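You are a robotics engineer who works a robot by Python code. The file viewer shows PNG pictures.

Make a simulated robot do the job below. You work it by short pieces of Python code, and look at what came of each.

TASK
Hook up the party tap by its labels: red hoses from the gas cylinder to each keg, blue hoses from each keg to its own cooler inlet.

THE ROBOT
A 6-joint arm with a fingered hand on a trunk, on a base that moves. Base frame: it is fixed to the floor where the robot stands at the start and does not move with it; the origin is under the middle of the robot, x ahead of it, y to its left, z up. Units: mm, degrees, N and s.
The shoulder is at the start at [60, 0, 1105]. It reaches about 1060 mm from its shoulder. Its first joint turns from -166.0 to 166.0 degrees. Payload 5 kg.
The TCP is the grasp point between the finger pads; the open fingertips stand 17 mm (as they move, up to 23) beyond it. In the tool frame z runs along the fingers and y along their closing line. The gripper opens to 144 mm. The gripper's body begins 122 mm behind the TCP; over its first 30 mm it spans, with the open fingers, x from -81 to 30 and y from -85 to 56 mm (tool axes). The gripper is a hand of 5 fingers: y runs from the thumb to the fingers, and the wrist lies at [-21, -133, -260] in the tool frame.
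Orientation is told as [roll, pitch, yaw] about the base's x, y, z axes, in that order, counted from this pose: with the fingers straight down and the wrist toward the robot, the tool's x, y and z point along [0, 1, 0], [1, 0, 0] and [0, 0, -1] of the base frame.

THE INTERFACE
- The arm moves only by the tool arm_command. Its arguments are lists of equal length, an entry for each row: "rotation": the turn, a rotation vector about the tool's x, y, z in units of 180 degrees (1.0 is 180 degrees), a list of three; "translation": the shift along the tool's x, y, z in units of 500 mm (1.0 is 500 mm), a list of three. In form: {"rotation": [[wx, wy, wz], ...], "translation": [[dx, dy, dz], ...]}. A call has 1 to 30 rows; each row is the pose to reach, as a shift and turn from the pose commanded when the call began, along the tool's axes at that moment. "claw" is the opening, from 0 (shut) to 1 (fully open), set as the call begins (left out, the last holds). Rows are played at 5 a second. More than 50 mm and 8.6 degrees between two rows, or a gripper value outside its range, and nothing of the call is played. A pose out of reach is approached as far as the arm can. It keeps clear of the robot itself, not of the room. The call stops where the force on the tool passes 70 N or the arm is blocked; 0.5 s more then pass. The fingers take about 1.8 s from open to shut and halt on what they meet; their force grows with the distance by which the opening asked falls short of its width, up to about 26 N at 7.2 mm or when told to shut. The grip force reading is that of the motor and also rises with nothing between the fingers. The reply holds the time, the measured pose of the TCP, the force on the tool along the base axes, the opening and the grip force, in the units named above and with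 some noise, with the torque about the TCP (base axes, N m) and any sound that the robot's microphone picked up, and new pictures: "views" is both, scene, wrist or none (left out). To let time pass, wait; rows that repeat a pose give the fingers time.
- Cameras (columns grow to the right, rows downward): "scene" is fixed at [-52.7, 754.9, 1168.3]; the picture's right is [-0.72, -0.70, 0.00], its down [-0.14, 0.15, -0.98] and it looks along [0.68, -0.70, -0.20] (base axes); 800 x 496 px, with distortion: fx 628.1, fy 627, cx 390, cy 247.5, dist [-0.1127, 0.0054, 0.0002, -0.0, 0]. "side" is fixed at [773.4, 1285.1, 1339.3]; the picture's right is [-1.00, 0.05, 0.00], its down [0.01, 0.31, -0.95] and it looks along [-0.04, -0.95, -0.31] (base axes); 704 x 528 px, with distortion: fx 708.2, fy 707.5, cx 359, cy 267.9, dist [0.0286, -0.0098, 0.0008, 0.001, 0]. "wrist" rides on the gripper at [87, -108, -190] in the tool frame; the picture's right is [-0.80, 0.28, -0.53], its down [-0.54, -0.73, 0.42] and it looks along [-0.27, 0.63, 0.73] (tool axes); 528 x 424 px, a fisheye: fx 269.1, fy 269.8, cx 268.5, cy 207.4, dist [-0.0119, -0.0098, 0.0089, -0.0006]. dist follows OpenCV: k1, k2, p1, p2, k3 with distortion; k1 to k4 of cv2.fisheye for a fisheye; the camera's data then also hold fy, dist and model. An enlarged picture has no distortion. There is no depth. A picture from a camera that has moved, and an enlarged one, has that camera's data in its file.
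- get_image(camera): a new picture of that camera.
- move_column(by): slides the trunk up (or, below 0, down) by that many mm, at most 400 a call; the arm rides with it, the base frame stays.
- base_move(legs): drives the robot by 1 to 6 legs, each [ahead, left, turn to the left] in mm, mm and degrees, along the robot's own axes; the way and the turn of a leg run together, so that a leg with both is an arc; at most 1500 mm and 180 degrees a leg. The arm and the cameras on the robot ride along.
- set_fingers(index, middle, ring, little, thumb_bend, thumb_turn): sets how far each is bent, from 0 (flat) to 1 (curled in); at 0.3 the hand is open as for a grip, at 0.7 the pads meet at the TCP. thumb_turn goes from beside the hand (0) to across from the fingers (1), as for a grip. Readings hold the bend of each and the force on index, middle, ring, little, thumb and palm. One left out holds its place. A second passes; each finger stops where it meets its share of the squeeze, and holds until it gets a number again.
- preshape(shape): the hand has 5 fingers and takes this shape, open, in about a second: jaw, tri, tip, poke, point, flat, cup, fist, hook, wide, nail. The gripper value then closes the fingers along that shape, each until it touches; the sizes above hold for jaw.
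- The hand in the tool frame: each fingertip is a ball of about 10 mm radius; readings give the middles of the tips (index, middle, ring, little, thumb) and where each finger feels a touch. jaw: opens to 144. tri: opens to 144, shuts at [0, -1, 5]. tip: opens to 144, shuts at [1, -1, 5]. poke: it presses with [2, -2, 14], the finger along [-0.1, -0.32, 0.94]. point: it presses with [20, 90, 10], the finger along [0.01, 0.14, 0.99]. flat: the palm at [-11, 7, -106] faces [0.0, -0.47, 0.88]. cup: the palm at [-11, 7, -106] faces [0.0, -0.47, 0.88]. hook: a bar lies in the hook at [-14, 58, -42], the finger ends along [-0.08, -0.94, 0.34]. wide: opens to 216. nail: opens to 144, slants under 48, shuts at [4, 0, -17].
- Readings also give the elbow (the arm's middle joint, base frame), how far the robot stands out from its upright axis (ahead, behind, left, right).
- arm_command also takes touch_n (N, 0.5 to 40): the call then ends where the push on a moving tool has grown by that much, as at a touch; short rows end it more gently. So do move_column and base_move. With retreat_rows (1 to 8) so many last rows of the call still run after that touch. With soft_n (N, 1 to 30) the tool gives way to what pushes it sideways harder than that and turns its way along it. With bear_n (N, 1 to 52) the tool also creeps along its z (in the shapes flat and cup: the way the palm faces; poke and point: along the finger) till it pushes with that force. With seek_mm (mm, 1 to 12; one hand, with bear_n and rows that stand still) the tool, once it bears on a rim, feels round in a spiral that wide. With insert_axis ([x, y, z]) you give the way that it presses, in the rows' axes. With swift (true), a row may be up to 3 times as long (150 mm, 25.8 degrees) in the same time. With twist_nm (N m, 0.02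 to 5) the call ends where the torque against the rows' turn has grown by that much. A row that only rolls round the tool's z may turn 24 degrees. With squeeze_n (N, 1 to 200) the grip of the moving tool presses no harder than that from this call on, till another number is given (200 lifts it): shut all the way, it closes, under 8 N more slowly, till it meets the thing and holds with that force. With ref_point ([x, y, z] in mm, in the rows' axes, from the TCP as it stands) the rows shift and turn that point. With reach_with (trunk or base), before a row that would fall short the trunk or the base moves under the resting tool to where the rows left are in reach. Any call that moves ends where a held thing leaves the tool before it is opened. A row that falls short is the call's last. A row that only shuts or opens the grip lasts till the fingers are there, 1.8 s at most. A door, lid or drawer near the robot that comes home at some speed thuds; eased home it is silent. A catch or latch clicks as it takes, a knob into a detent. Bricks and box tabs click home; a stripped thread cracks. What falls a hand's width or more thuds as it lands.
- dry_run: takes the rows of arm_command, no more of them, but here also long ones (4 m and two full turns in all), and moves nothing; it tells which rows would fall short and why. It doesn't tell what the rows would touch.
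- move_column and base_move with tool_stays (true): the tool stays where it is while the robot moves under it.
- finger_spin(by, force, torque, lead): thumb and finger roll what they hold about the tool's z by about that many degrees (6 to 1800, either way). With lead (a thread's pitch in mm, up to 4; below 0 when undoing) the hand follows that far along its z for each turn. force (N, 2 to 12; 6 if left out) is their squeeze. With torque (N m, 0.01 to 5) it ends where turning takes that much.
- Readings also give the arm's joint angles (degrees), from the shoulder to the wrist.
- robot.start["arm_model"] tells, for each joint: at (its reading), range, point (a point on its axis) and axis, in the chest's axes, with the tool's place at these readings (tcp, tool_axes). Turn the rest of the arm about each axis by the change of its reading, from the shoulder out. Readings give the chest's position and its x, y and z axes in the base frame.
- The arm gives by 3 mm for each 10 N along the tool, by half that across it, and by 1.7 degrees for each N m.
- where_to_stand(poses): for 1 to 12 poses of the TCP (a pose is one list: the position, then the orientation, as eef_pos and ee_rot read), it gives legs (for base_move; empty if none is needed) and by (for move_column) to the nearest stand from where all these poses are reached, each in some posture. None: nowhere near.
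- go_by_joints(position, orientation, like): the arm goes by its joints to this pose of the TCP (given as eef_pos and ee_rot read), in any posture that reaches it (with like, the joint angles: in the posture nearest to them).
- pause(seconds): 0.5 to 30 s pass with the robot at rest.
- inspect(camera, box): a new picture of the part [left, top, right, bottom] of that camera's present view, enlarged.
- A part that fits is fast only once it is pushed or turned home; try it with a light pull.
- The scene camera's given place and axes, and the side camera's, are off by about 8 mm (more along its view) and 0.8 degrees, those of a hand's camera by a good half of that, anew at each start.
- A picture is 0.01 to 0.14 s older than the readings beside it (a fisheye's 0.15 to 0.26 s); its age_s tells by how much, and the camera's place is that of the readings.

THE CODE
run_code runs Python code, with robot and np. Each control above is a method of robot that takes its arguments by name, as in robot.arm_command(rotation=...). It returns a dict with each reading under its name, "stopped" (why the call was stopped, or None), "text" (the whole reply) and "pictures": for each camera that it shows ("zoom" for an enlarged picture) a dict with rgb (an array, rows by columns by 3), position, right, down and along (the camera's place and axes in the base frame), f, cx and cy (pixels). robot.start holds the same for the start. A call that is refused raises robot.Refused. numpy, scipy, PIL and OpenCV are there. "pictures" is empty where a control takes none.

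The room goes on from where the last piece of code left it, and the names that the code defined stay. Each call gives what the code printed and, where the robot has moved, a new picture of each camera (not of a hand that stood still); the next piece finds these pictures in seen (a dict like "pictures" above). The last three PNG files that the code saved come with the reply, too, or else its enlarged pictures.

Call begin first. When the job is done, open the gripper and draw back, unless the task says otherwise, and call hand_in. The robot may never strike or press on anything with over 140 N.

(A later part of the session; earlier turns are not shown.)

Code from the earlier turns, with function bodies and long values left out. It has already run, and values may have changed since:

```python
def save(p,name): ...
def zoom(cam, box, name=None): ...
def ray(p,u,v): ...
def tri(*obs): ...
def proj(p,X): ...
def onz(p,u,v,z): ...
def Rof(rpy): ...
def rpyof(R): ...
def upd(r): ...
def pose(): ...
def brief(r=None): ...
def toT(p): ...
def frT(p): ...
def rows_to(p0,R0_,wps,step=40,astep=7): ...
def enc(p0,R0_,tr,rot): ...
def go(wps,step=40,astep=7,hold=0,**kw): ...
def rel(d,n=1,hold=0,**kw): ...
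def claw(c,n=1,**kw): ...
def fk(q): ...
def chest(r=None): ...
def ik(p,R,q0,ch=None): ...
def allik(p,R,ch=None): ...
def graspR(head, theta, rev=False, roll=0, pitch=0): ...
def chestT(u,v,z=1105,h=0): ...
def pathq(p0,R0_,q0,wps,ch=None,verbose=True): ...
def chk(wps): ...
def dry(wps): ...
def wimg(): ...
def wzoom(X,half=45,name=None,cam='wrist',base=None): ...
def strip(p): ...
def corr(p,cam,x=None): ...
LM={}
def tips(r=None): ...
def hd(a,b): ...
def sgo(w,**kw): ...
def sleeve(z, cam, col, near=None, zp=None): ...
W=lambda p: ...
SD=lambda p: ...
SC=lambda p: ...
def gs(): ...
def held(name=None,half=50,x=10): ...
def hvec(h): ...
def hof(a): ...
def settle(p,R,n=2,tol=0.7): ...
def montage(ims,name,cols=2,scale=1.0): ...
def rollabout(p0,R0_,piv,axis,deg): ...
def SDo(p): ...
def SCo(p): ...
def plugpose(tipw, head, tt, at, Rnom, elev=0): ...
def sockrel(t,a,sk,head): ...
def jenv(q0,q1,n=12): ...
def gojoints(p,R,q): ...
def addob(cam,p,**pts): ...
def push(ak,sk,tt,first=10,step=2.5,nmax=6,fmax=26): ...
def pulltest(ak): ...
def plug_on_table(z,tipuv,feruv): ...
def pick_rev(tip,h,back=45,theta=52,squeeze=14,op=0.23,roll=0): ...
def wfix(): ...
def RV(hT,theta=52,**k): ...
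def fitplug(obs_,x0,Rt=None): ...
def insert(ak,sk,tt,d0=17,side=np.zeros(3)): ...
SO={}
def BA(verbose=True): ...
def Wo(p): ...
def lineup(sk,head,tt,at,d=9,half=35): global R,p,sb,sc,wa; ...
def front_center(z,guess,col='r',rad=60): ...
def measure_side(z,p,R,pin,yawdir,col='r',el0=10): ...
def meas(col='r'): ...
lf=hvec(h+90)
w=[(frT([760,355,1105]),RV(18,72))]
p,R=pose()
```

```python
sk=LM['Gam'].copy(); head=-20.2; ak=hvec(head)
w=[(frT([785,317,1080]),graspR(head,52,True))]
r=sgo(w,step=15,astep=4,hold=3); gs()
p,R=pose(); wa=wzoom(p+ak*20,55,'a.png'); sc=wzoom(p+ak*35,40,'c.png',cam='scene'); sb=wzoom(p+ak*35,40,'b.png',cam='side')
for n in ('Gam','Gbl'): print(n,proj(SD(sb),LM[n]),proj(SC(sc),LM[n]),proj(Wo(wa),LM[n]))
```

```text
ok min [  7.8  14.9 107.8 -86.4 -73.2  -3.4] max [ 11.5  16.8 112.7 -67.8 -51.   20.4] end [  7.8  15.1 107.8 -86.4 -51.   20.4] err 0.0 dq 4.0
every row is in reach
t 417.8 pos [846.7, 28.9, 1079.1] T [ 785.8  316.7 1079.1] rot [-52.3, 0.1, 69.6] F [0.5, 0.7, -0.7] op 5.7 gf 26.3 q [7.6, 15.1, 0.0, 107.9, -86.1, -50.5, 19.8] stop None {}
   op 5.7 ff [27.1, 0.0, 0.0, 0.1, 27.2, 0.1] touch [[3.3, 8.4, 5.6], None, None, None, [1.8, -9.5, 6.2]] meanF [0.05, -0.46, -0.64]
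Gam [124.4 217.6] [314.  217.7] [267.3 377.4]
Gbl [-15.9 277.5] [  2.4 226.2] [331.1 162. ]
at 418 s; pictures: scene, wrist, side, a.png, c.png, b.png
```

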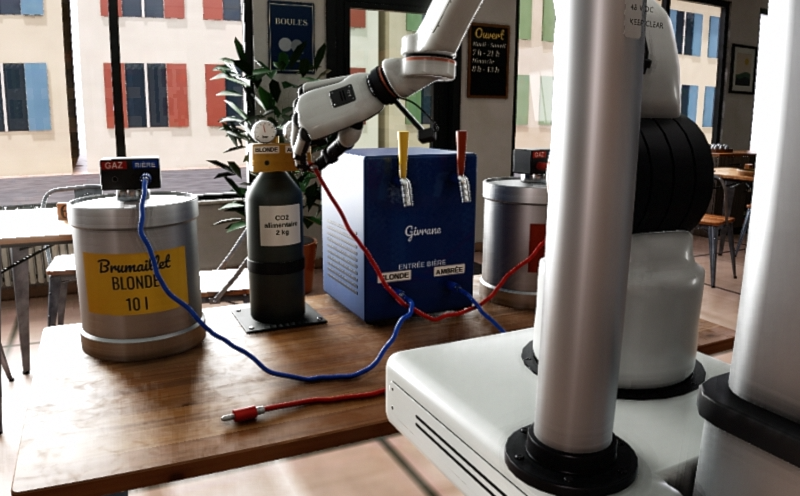

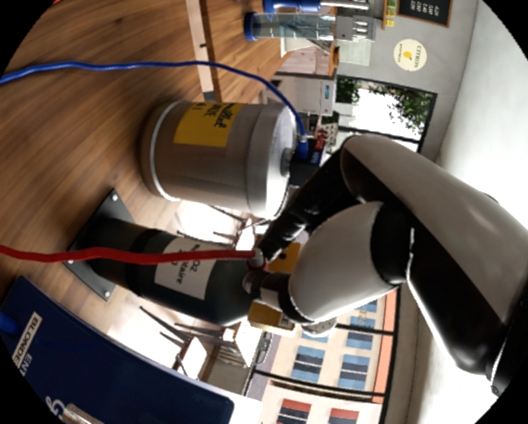

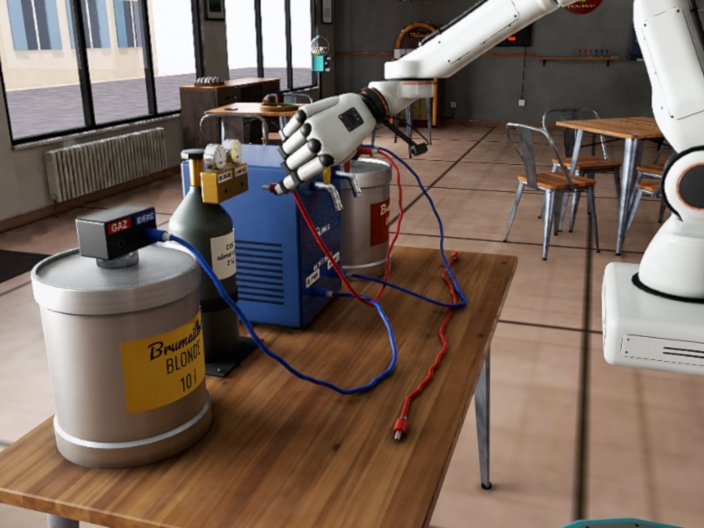

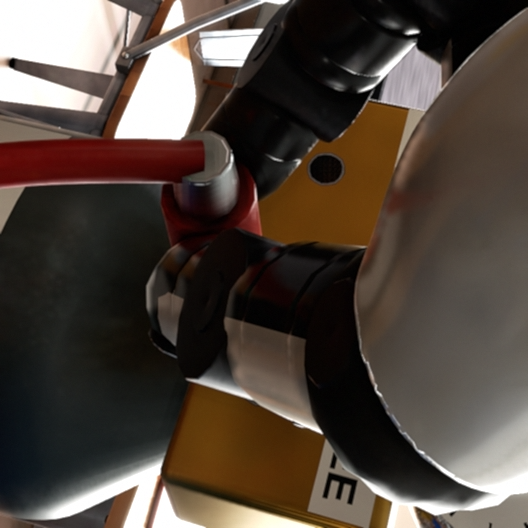

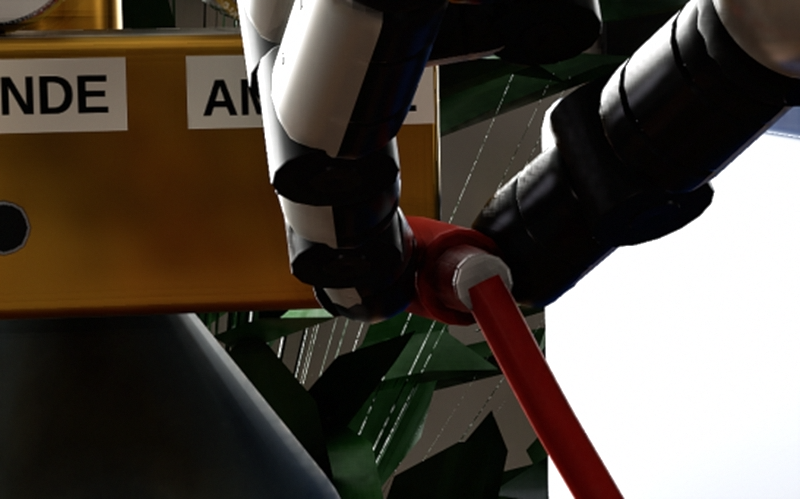

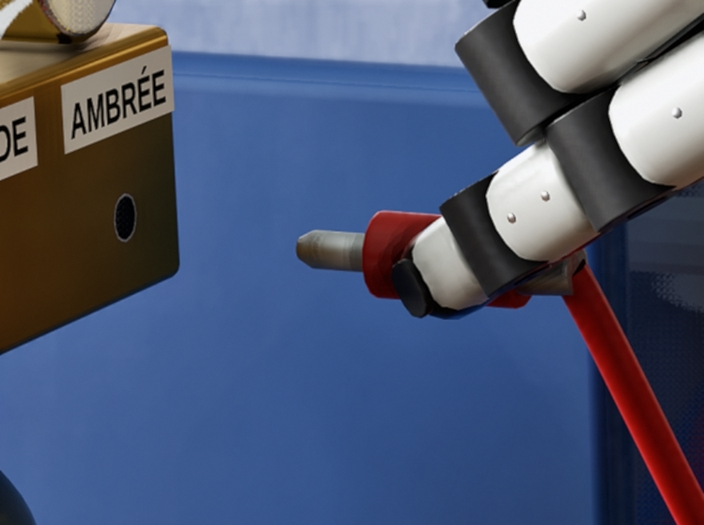

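```python
addob('wrist',wa,Gbl=(326,169)); BA(False)
sk=LM['Gam'].copy()
ob=[(SD(sb),297,248,0),(SD(sb),378,254,18),(SC(sc),482,280,62),(SC(sc),462,276,50),(Wo(wa),207,156,62),(Wo(wa),210,205,50)]
t,a,e=fitplug(ob,np.r_[p+ak*40,head,0],R); print(e); sockrel(t,a,sk,head)
tt,at=R.T@(t-p),R.T@a; print(tt,at)
for c,u,v,s in ob: print((u,v),np.round(proj(c,t-a*s)))
```

```text
stn 2 [-1.7  0.6  0.3]
stn 3 [-0.4  1.6 -0.3]
stn 4 [-0.5  1.6  0.4]
wrist K2beer [-1.   0.3]
wrist Gam [1.2 0.3]
wrist B1Ltip [ 0.2 -1.2]
cost 7.514281538108874 49
1.1375049014209146
tip rel socket: along -37.5 left -3.3 up -4.9 | yaw err -2.8 elev -0.8
[-21.6  -2.7  40.3] [-0.6 -0.   0.8]
(297, 248) [298. 248.]
(378, 254) [376. 253.]
(482, 280) [482. 278.]
(462, 276) [463. 274.]
(207, 156) [205. 161.]
(210, 205) [209. 198.]
at 418 s; pictures: none, as the robot has not moved
```

```python
lineup(sk,head,tt,at)
```

```text
ok min [  7.9  17.4 101.2 -87.2 -54.1  20.5] max [  8.1  19.8 104.7 -86.5 -52.4  21.6] end [  8.1  19.8 101.2 -87.2 -54.1  21.6] err 0.0 dq 3.4
every row is in reach
t 419.2 pos [872.7, 19.1, 1083.4] T [ 813.5  316.4 1083.4] rot [-53.0, 0.1, 71.9] F [-0.3, -0.7, -1.1] op 5.7 gf 25.5 q [8.0, 19.6, 0.0, 101.3, -87.5, -53.7, 22.0] stop None {}
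   op 5.7 ff [26.9, 0.1, 0.1, 0.0, 27.2, 0.0] touch [[3.3, 8.3, 6.5], None, None, None, [1.5, -8.0, 4.5]] meanF [-0.54, -0.66, -1.14]
pose err [ 0.2  0.2 -0.6]
side  [[161.0, 231.0], [206.0, 234.0], [297.0, 240.0], [461.0, 251.0], [523.0, 255.0]]
scene [[335.0, 242.0], [351.0, 246.0], [384.0, 253.0], [445.0, 267.0], [468.0, 273.0]]
wrist [[234.0, 437.0], [230.0, 412.0], [223.0, 360.0], [208.0, 251.0], [202.0, 205.0]]
at 420 s; pictures: scene, wrist, side, a.png, c.png, b.png
```

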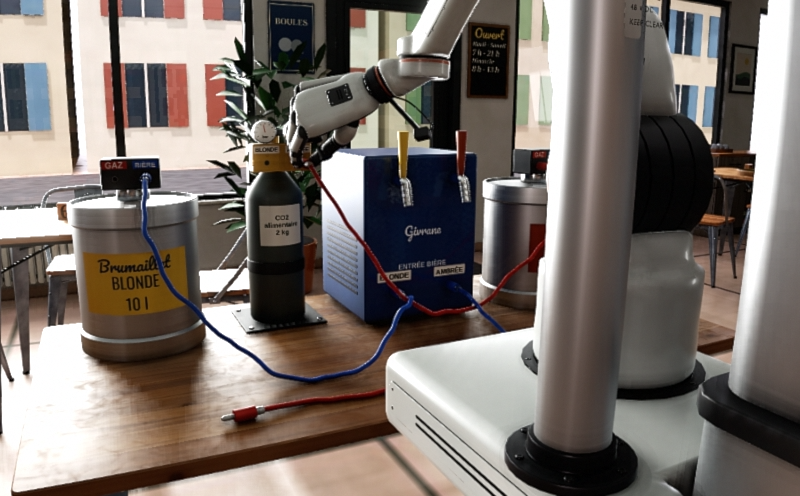

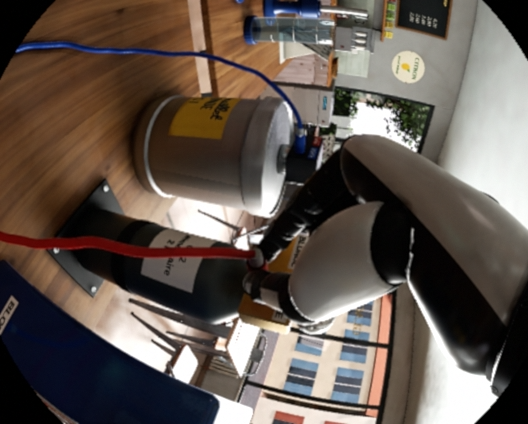

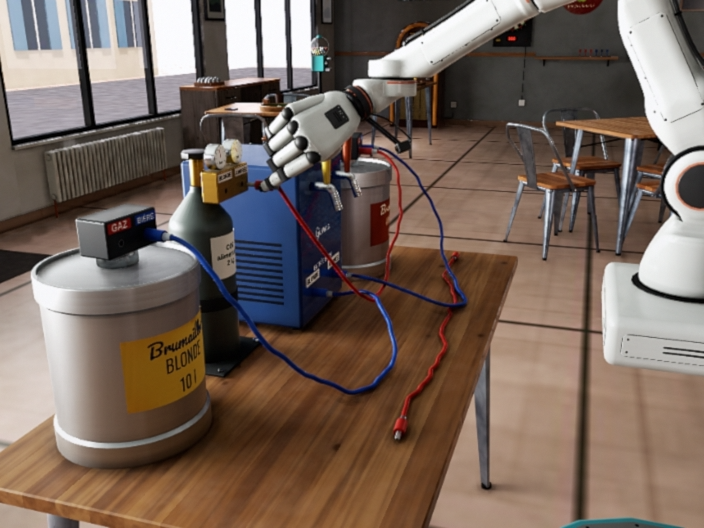

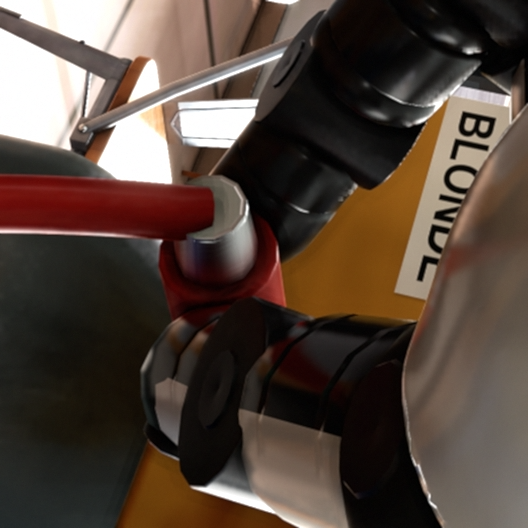

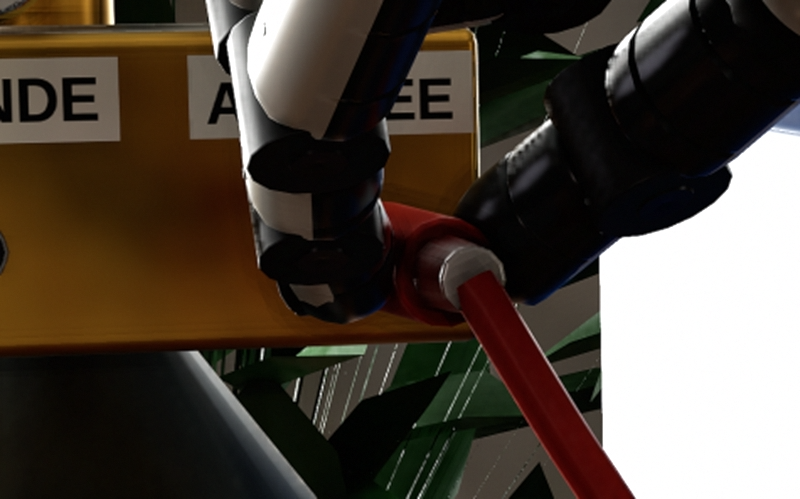

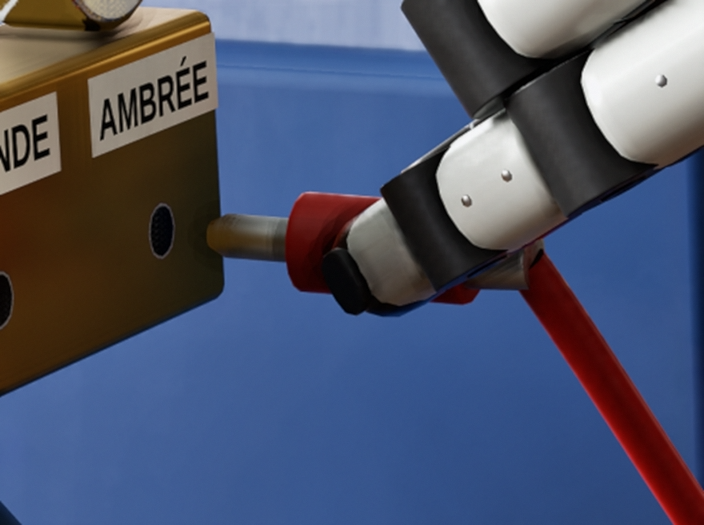

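```python
al=insert(ak,sk,tt,d0=18)
if al>5: r=push(ak,sk,tt,first=9)
p,R=pose(); sb=wzoom(sk-ak*20,35,'b.png',cam='side')
```

```text
t 422.0 pos [888.7, 14.2, 1084.1] T [ 830.2  317.3 1084.1] rot [-52.8, 0.1, 72.5] F [-2.8, 0.2, -1.5] op 5.8 gf 25.8 q [7.7, 22.2, 0.0, 97.3, -88.8, -54.2, 24.1] stop None {}
   op 5.8 ff [26.2, 0.1, 0.0, 0.0, 27.4, 0.0] touch [[2.6, 6.7, 6.3], None, None, None, [3.2, -9.0, 5.0]] meanF None
tip along 7.1
along 14.9 F 8.1 [-8.0, 1.8, 0.5] None [26.3, 0.0, 0.0, 0.0, 28.4, 0.0] None
along 16.5 F 10.5 [-10.4, 2.0, -0.4] None [26.8, 0.0, 0.1, 0.1, 28.6, 0.1] None
along 18.2 F 14.0 [-13.8, 2.9, 0.7] None [28.5, 0.1, 0.1, 0.0, 30.9, 0.0] None
along 19.5 F 12.8 [-12.5, 3.0, -0.7] snap [28.0, 0.0, 0.0, 0.1, 29.9, 0.0] None
at 426 s; pictures: scene, wrist, side, b.png
```

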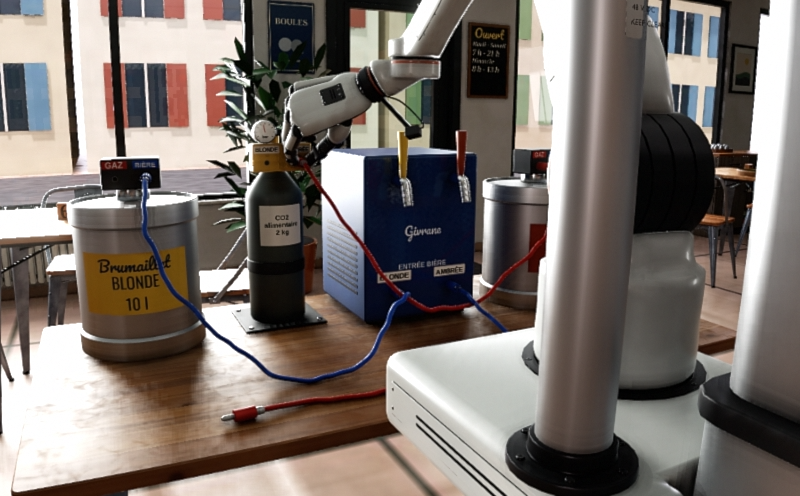

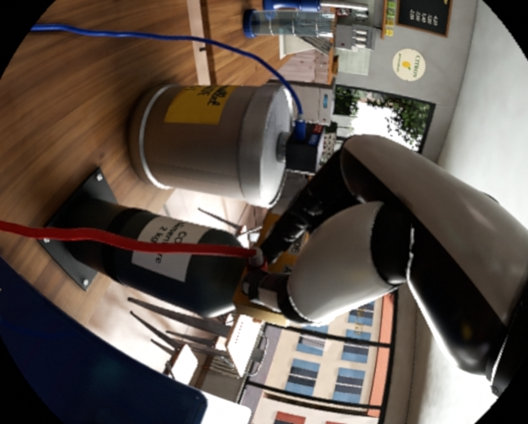

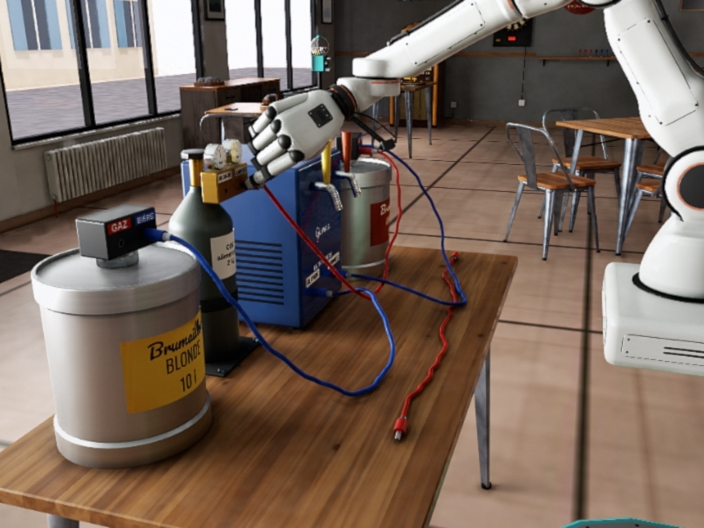

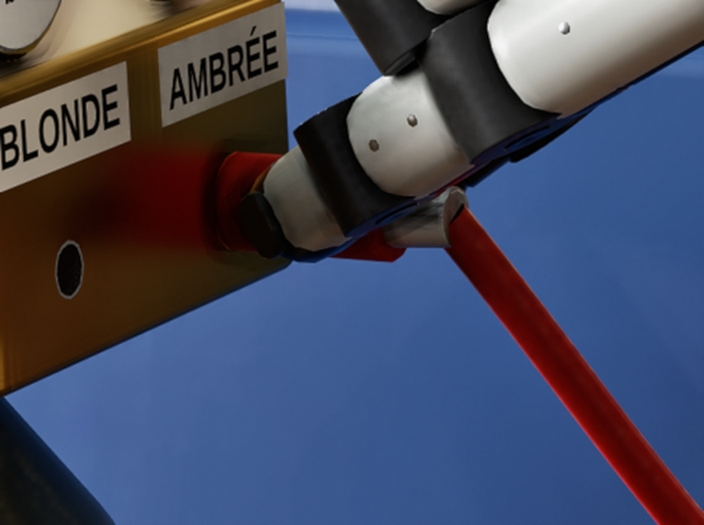

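```python
r=pulltest(ak)
r=claw(0.25,n=4); gs()
p,R=pose()
w=[(p+[0,0,30]-ak*15,R),(p+[0,0,50]-ak*110,R)]
r=sgo(w,step=20,hold=1)
sb=wzoom(sk-ak*20,35,'b.png',cam='side')
```

```text
pull -6.6 [ 842.9  317.9 1084.8] None
  pull -2.2 [ 843.6  317.9 1083.6] None
  pull 3.2 [ 841.4  317.2 1083.4] None
   op 37.2 ff [0.1, 0.0, 0.1, 0.1, 0.0, 0.0] touch None meanF [0.34, -0.17, -0.22]
 ok min [  8.    4.3  96.3 -90.5 -56.9  25.6] max [  9.8  21.6 113.7 -89.3 -55.   27.7] end [  9.8   4.3 113.7 -89.3 -56.9  25.6] err 0.0 dq 3.6
every row is in reach
t 432.9 pos [796.3, 49.9, 1134.7] T [ 731.2  319.2 1134.7] rot [-53.3, 0.0, 72.6] F [-0.3, 0.3, 0.1] op 37.2 gf 0.1 q [9.5, 4.3, 0.0, 113.5, -89.4, -56.6, 25.8] stop None {}
at 433 s; pictures: scene, wrist, side, b.png
```

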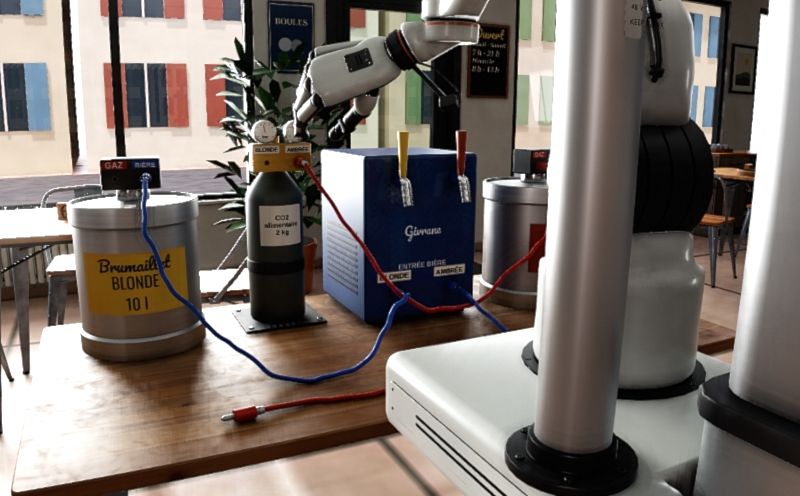

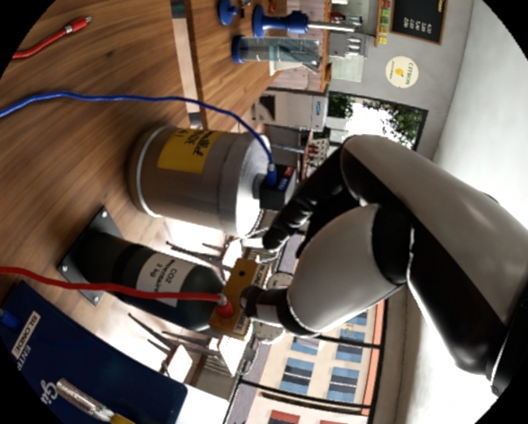

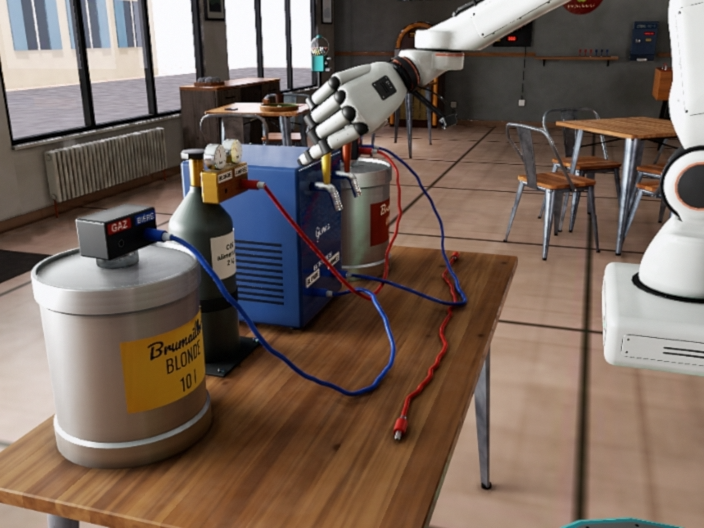

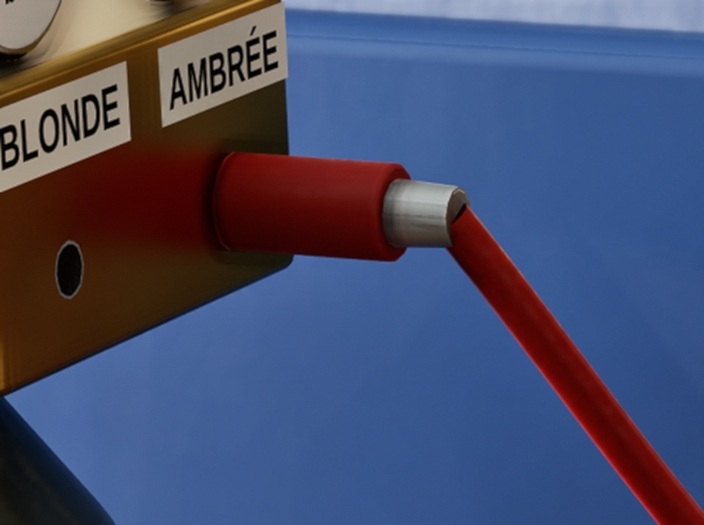

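```python
w=[(frT([620,420,1100]),RV(35)),(frT([530,505,980]),RV(90)),(frT([515,508,850]),RV(95))]
r=sgo(w,step=35,astep=6,hold=2,claw=0.23)
X=frT([516,520,750]); wa=wzoom(X,45,'a.png'); sb=wzoom(X,35,'b.png',cam='side'); sc=wzoom(X,45,'c.png',cam='scene')
```

```text
ok min [  -7.8    4.1   95.2 -105.3 -117.    -3.8] max [  9.8  47.1 116.9 -88.6 -59.8  25.2] end [  -7.8   47.1   95.2 -105.3 -106.3   -3.8] err 0.0 dq 2.9
every row is in reach
t 437.6 pos [654.3, 301.5, 849.9] T [511.7 507.1 849.9] rot [-51.9, -0.3, 165.2] F [-0.3, 0.1, -0.7] op 35.5 gf 0.1 q [-7.9, 47.0, 0.0, 95.3, -105.1, -106.8, -3.2] stop None {}
at 438 s; pictures: scene, wrist, side, a.png, b.png, c.png
```

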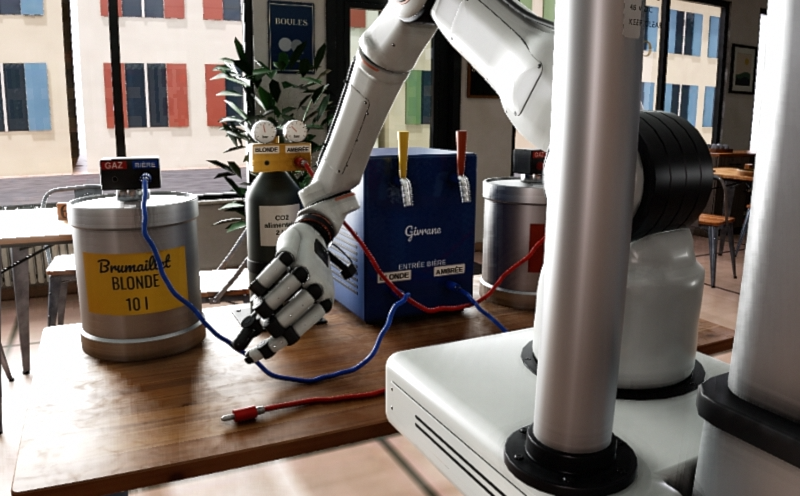

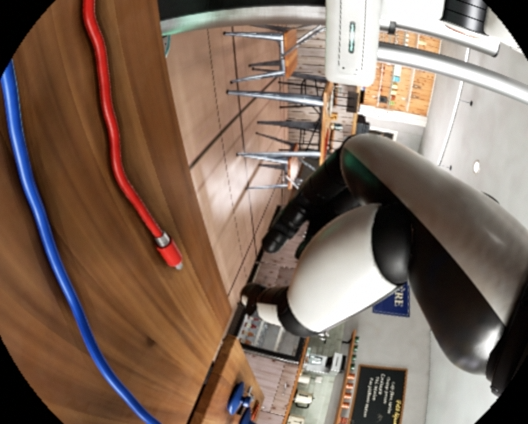

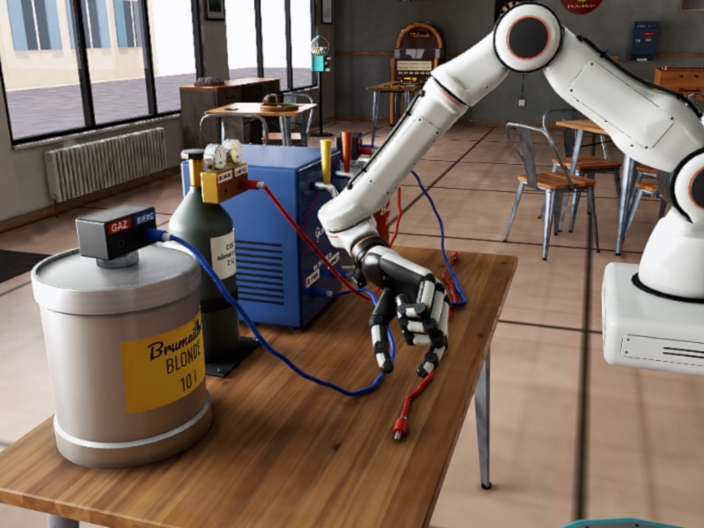

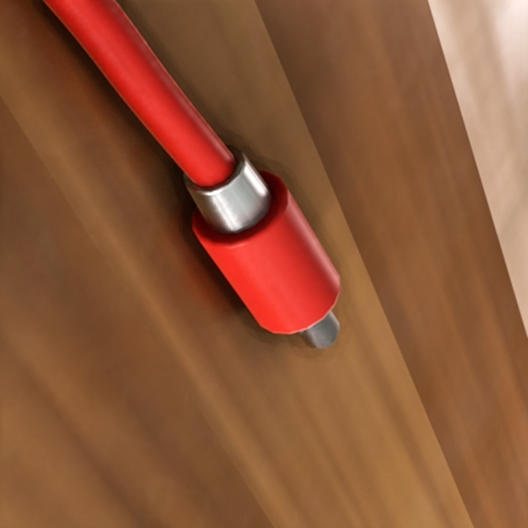

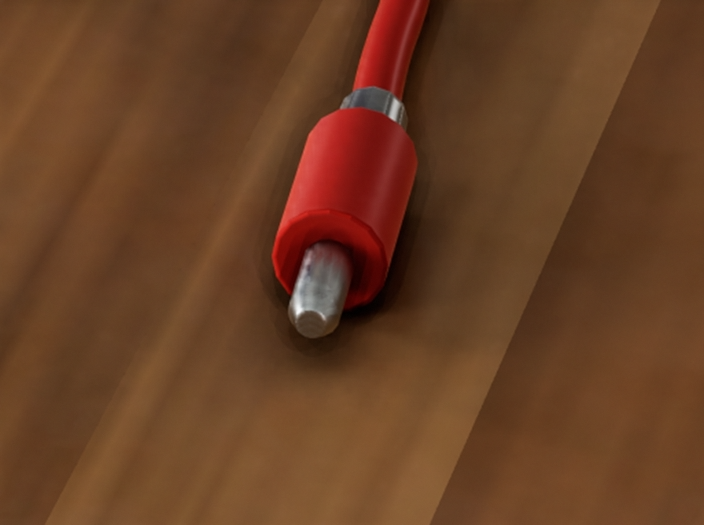

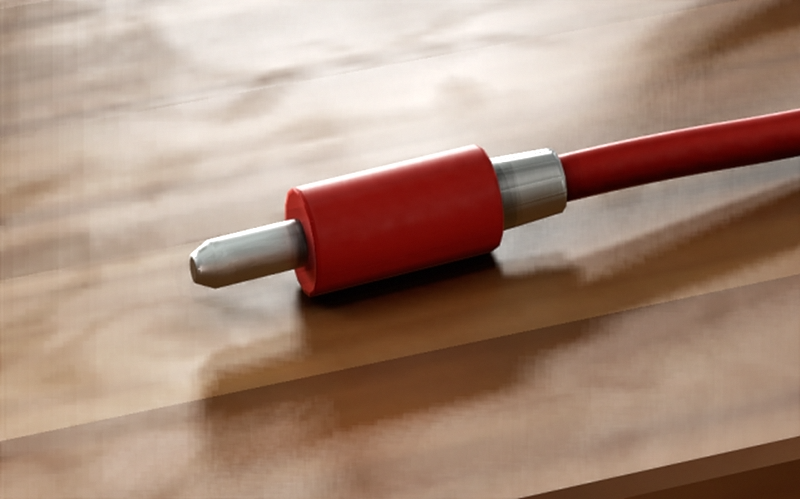

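```python
ob=[(SD(sb),311,323,0),(SD(sb),329,258,18),(SC(sc),193,268,0),(SC(sc),301,242,18),(SC(sc),558,180,62),(Wo(wa),214,166,62),(Wo(wa),241,206,50)]
t,a,e=fitplug(ob,np.r_[X,75,0]); print(toT(t),hof(a)+20,np.degrees(np.arcsin(a[2])),e)
tip=t-SO[4]; h=hof(a)
print(toT(tip)); plug_on_table(wa,(323,332),(214,166))
r=pick_rev(tip,h,back=43,op=0.23)
p,R=pose(); wa=wzoom(p,45,'a.png'); sb=wzoom(p,35,'b.png',cam='side')
```

```text
[513.3 551.8 750.3] 95.47486766736299 -0.18208168829749424 0.8417136388959534
[513.8 550.2 749.9]
tip [514.4 548.7 750.2] fer [519.8 489.  750.2] len 60.0 head 75.1
 ok min [  -7.7   49.2   90.  -107.9 -105.2  -10.1] max [  -7.7   57.7   94.5 -106.  -100.9   -5.2] end [  -7.7   57.7   90.  -107.9 -100.9  -10.1] err 0.0 dq 2.4
every row is in reach
t 439.3 pos [661.8, 298.8, 767.6] T [519.7 507.1 767.6] rot [-52.2, 0.1, 165.4] F [0.3, 0.5, 0.5] op 35.5 gf 0.1 q [-7.7, 57.8, 0.0, 89.7, -107.6, -101.1, -10.0] stop None {}
t 442.5 pos [660.6, 300.9, 753.7] T [517.8 508.7 753.7] rot [-52.3, 0.2, 165.4] F [-0.1, -0.1, 1.7] op 33.2 gf 8.1 q [-7.8, 59.5, 0.0, 89.1, -107.9, -100.1, -11.2] stop stopped in row 10: the force on the tool changed by as much as was asked; the commanded pose now lies on the row's line, as far along as the tool got {}
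   op 33.2 ff [0.4, 0.1, 0.1, 0.0, 1.0, 0.1] touch [[5.7, 19.4, 16.8], None, None, None, [5.7, -22.3, 16.4]] meanF None
[[498.9 509.3 749.9]
 [536.5 512.  752.7]]
at 443 s; pictures: scene, wrist, side, a.png, b.png
```

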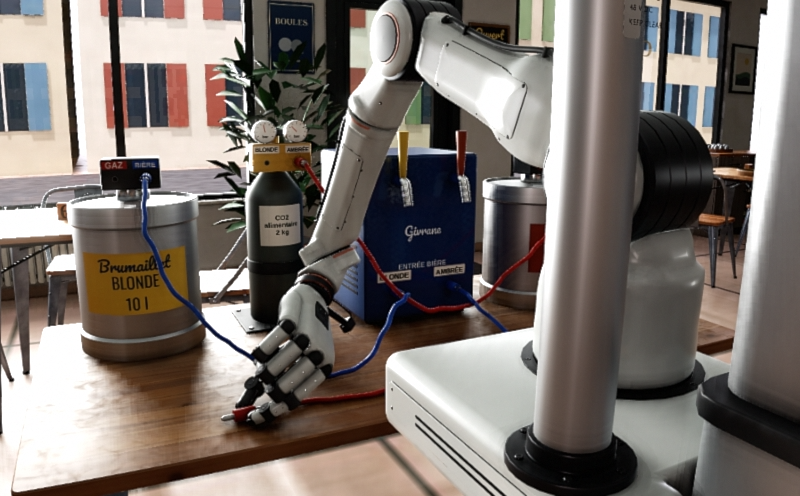

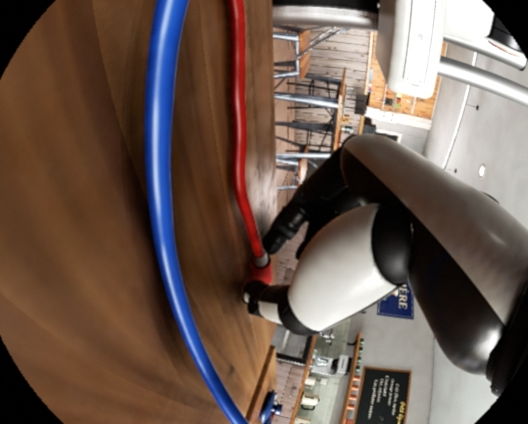

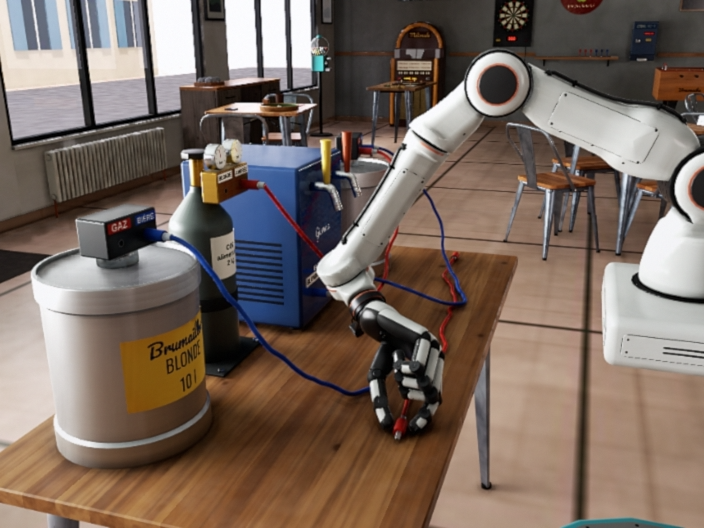

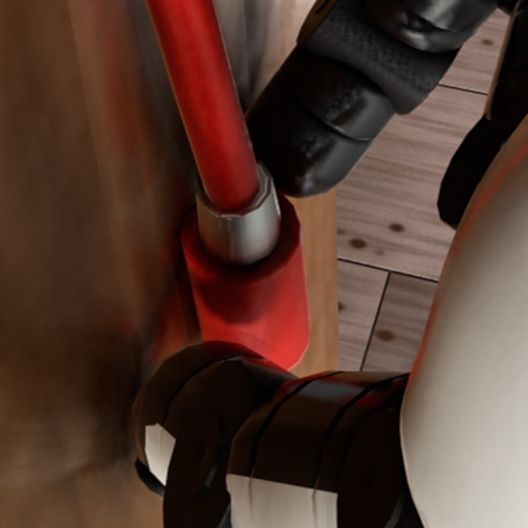

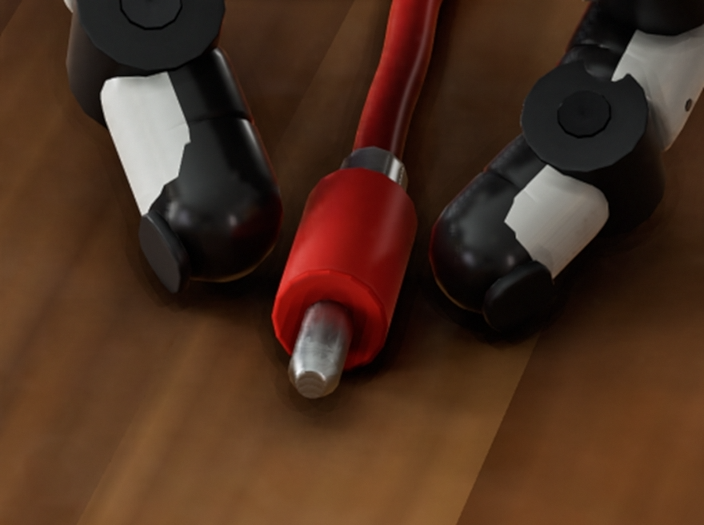

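```python
r=rel([0,0,0.6],n=1,hold=1); gs(); print(r['fingertips'])
r=claw(0.0,n=8,squeeze_n=200); brief(); gs()
r=rel([0,0,30],n=6,hold=2); brief(); gs()
p,R=pose(); wa=wzoom(p,45,'a.png'); sb=wzoom(p,35,'b.png',cam='side'); sc=wzoom(p,55,'c.png',cam='scene')
```

```text
op 33.9 ff [0.0, 0.0, 0.0, 0.0, 0.4, 0.1] touch [None, None, None, None, [5.8, -31.4, 18.2]] meanF None
[[0.2, 26.4, 5.2], [-13.2, -6.2, -70.5], [-35.5, -10.6, -80.9], [-51.3, -11.8, -90.3], [0.8, -27.3, 4.1]]
t 445.8 pos [661.7, 301.4, 754.4] T [518.7 509.5 754.4] rot [-51.9, -0.2, 165.3] F [-0.3, 0.3, 2.3] op 14.4 gf 12.0 q [-7.9, 59.4, 0.0, 88.9, -108.0, -100.3, -10.4] stop None {}
   op 14.4 ff [10.6, 0.0, 0.0, 0.1, 9.8, 0.1] touch [[1.6, 9.6, 8.1], None, None, None, [1.7, -9.1, 6.0]] meanF [0.05, 0.11, 1.55]
t 447.5 pos [659.7, 300.3, 784.6] T [517.2 507.8 784.6] rot [-51.8, -0.2, 165.2] F [0.6, -0.5, -0.7] op 14.4 gf 11.6 q [-7.9, 55.5, 0.0, 91.1, -107.3, -102.0, -8.4] stop None {}
   op 14.4 ff [9.5, 0.1, 0.0, 0.0, 9.3, 0.0] touch [[2.5, 7.9, 5.9], None, None, None, [2.9, -9.2, 6.0]] meanF [-0.62, -0.56, 0.05]
at 448 s; pictures: scene, wrist, side, a.png, b.png, c.png
```

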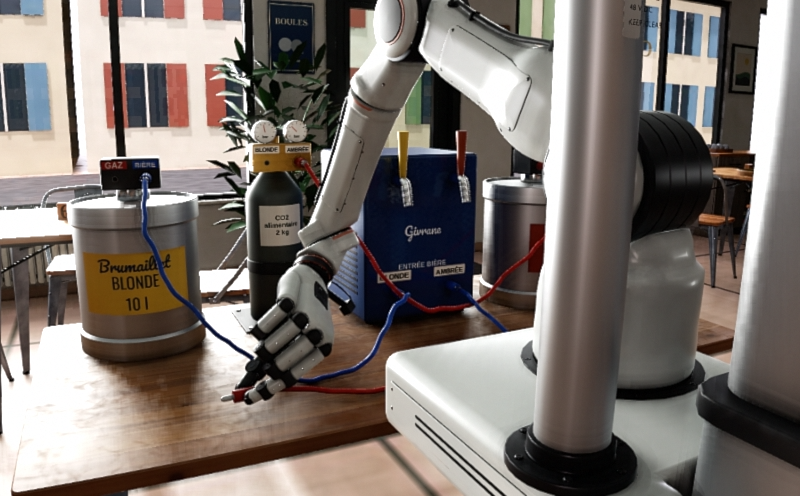

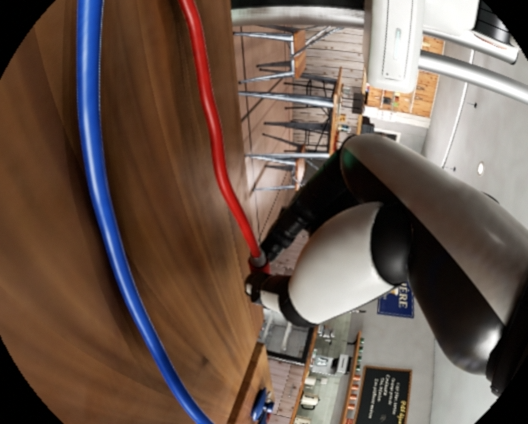

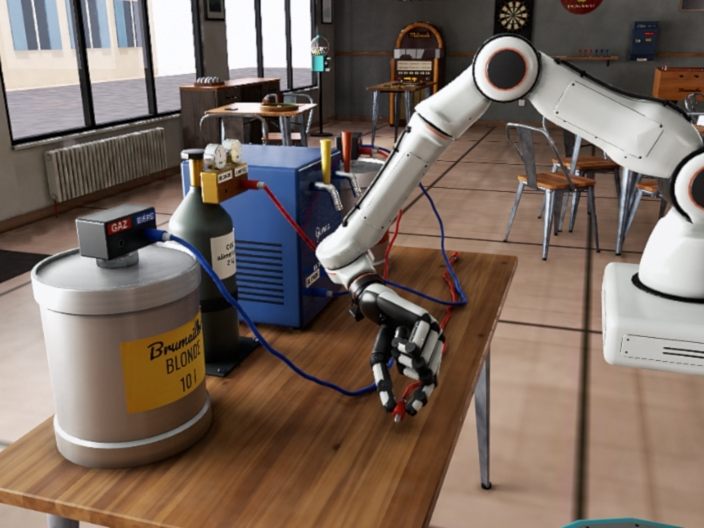

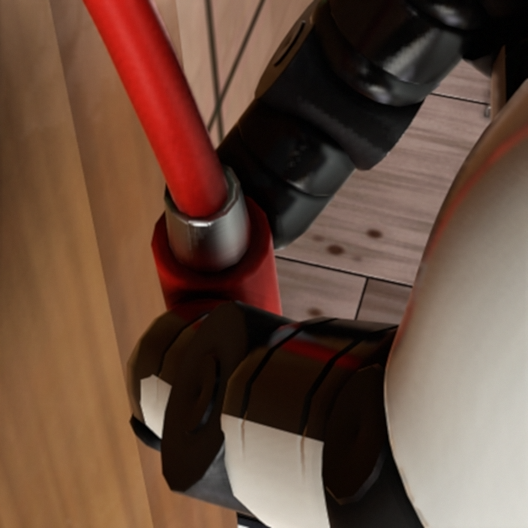

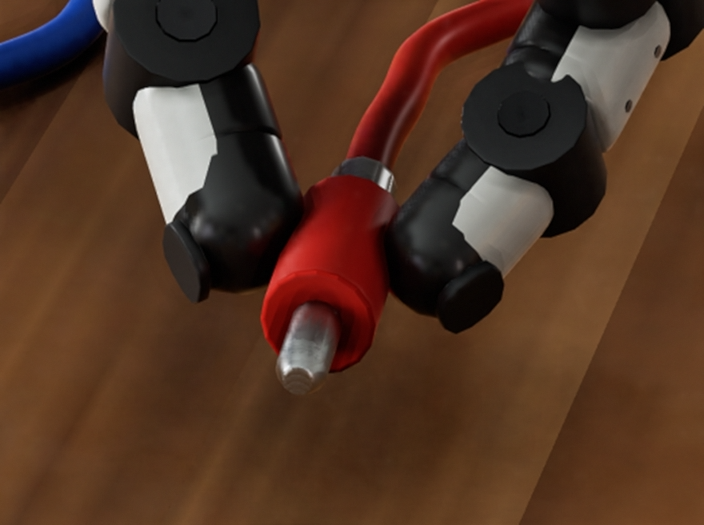

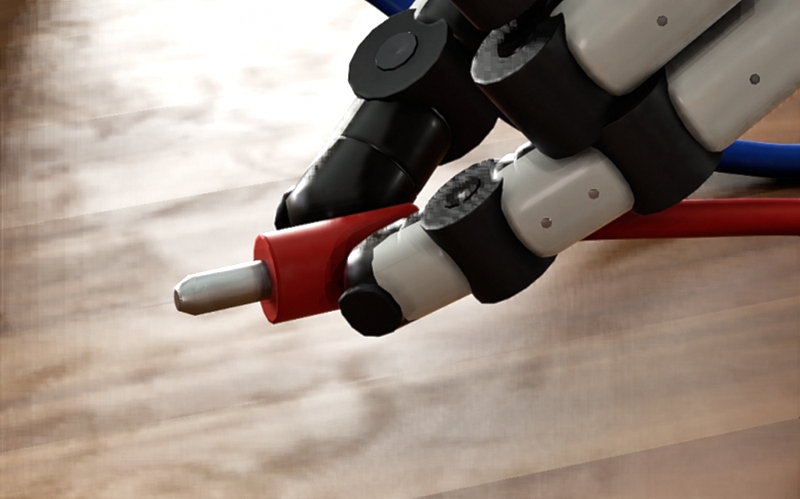

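```python
w=[(frT([530,600,820]),RV(92,56)),(frT([555,770,850]),RV(86,60))]
r=sgo(w,step=20,astep=4,hold=1,touch_n=3); gs()
sb=zoom('side',[360,220,520,340],'b.png')
p,R=pose(); wa=wzoom(p,45,'a.png')
```

```text
ok min [ -27.4   54.4   75.7 -105.2 -102.1   -7.8] max [ -9.3  59.3  91.  -84.4 -96.    3.1] end [-27.4  59.3  75.7 -84.4 -96.    3.1] err 0.0 dq 2.1
every row is in reach
t 459.6 pos [783.7, 535.0, 851.2] T [553.5 770.8 851.2] rot [-60.4, 0.1, 156.2] F [-0.2, -0.3, -0.1] op 14.5 gf 11.6 q [-27.3, 59.4, 0.0, 75.6, -84.2, -96.4, 2.9] stop None {}
   op 14.5 ff [9.4, 0.1, 0.0, 0.0, 9.2, 0.0] touch [[2.7, 8.1, 6.0], None, None, None, [2.7, -8.4, 6.0]] meanF None
at 460 s; pictures: scene, wrist, side, b.png, a.png
```

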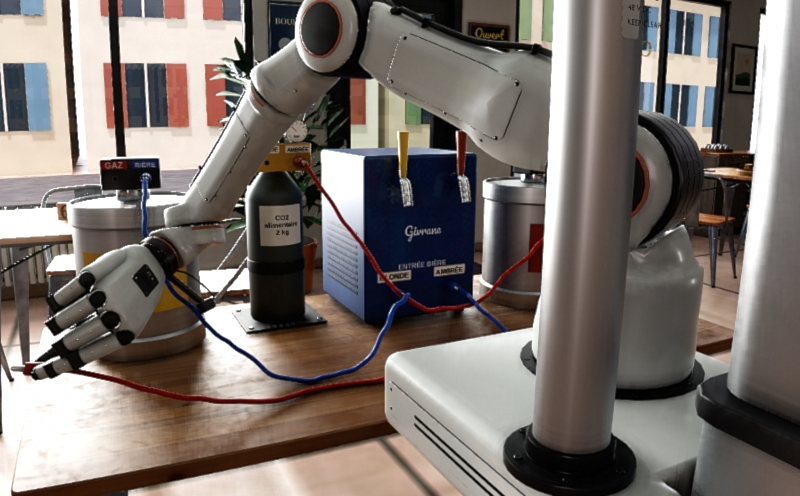

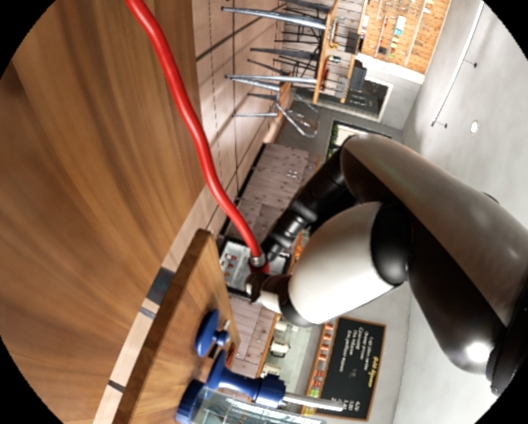

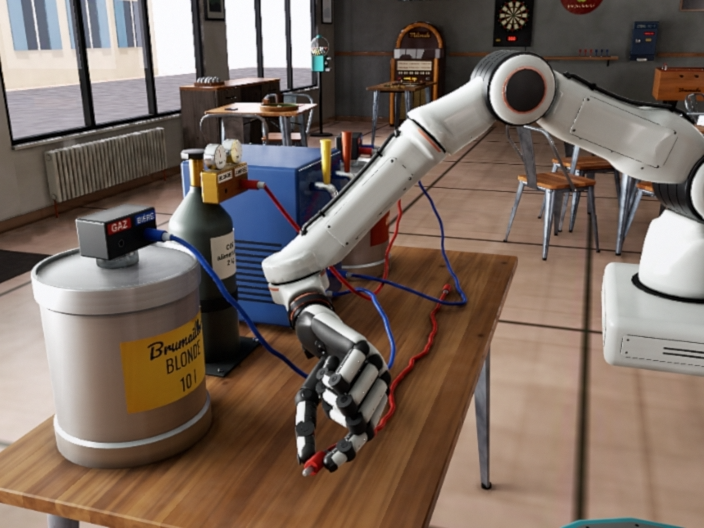

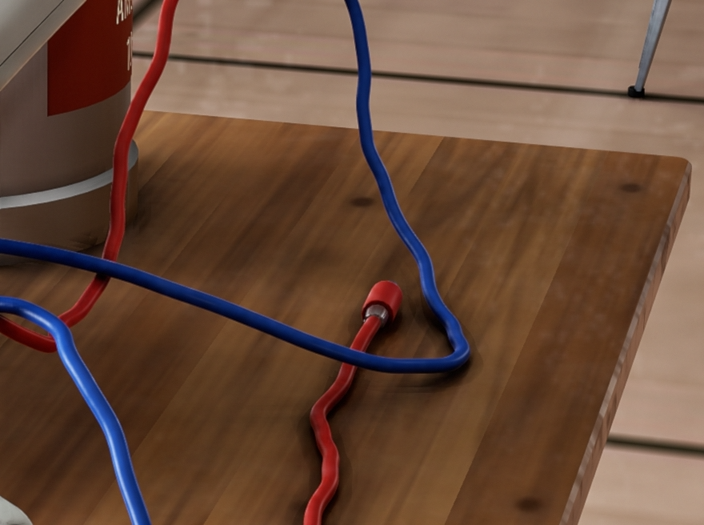

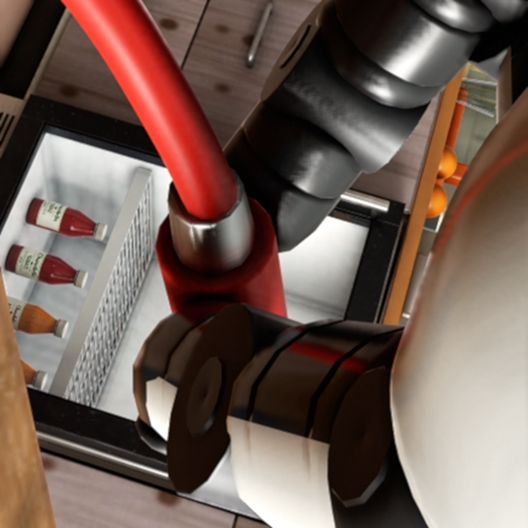

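```python
w=[(frT([590,790,980]),RV(70,68)),(frT([690,790,1120]),RV(42,72))]
r=sgo(w,step=20,astep=4,hold=1,touch_n=3); gs()
sb=zoom('side',[300,240,520,405],'b.png')
p,R=pose(); wa=wzoom(p,45,'a.png')
```

```text
ok min [-29.1  28.1  78.5 -82.6 -94.8  -4.1] max [-26.9  56.7  94.6 -65.4 -58.6   1.7] end [-29.1  28.1  94.4 -65.4 -58.6  -4.1] err 0.0 dq 3.3
every row is in reach
t 472.3 pos [919.0, 506.4, 1119.4] T [ 690.4  790.2 1119.4] rot [-72.1, 0.2, 112.3] F [-1.2, -0.1, 0.3] op 12.7 gf 11.8 q [-29.1, 28.6, 0.0, 93.7, -65.9, -58.7, -3.8] stop None {}
   op 12.7 ff [8.6, 0.0, 0.0, 0.0, 8.6, 0.0] touch [[3.1, 9.0, 7.2], None, None, None, [3.2, -8.2, 5.8]] meanF None
at 474 s; pictures: scene, wrist, side, b.png, a.png
```

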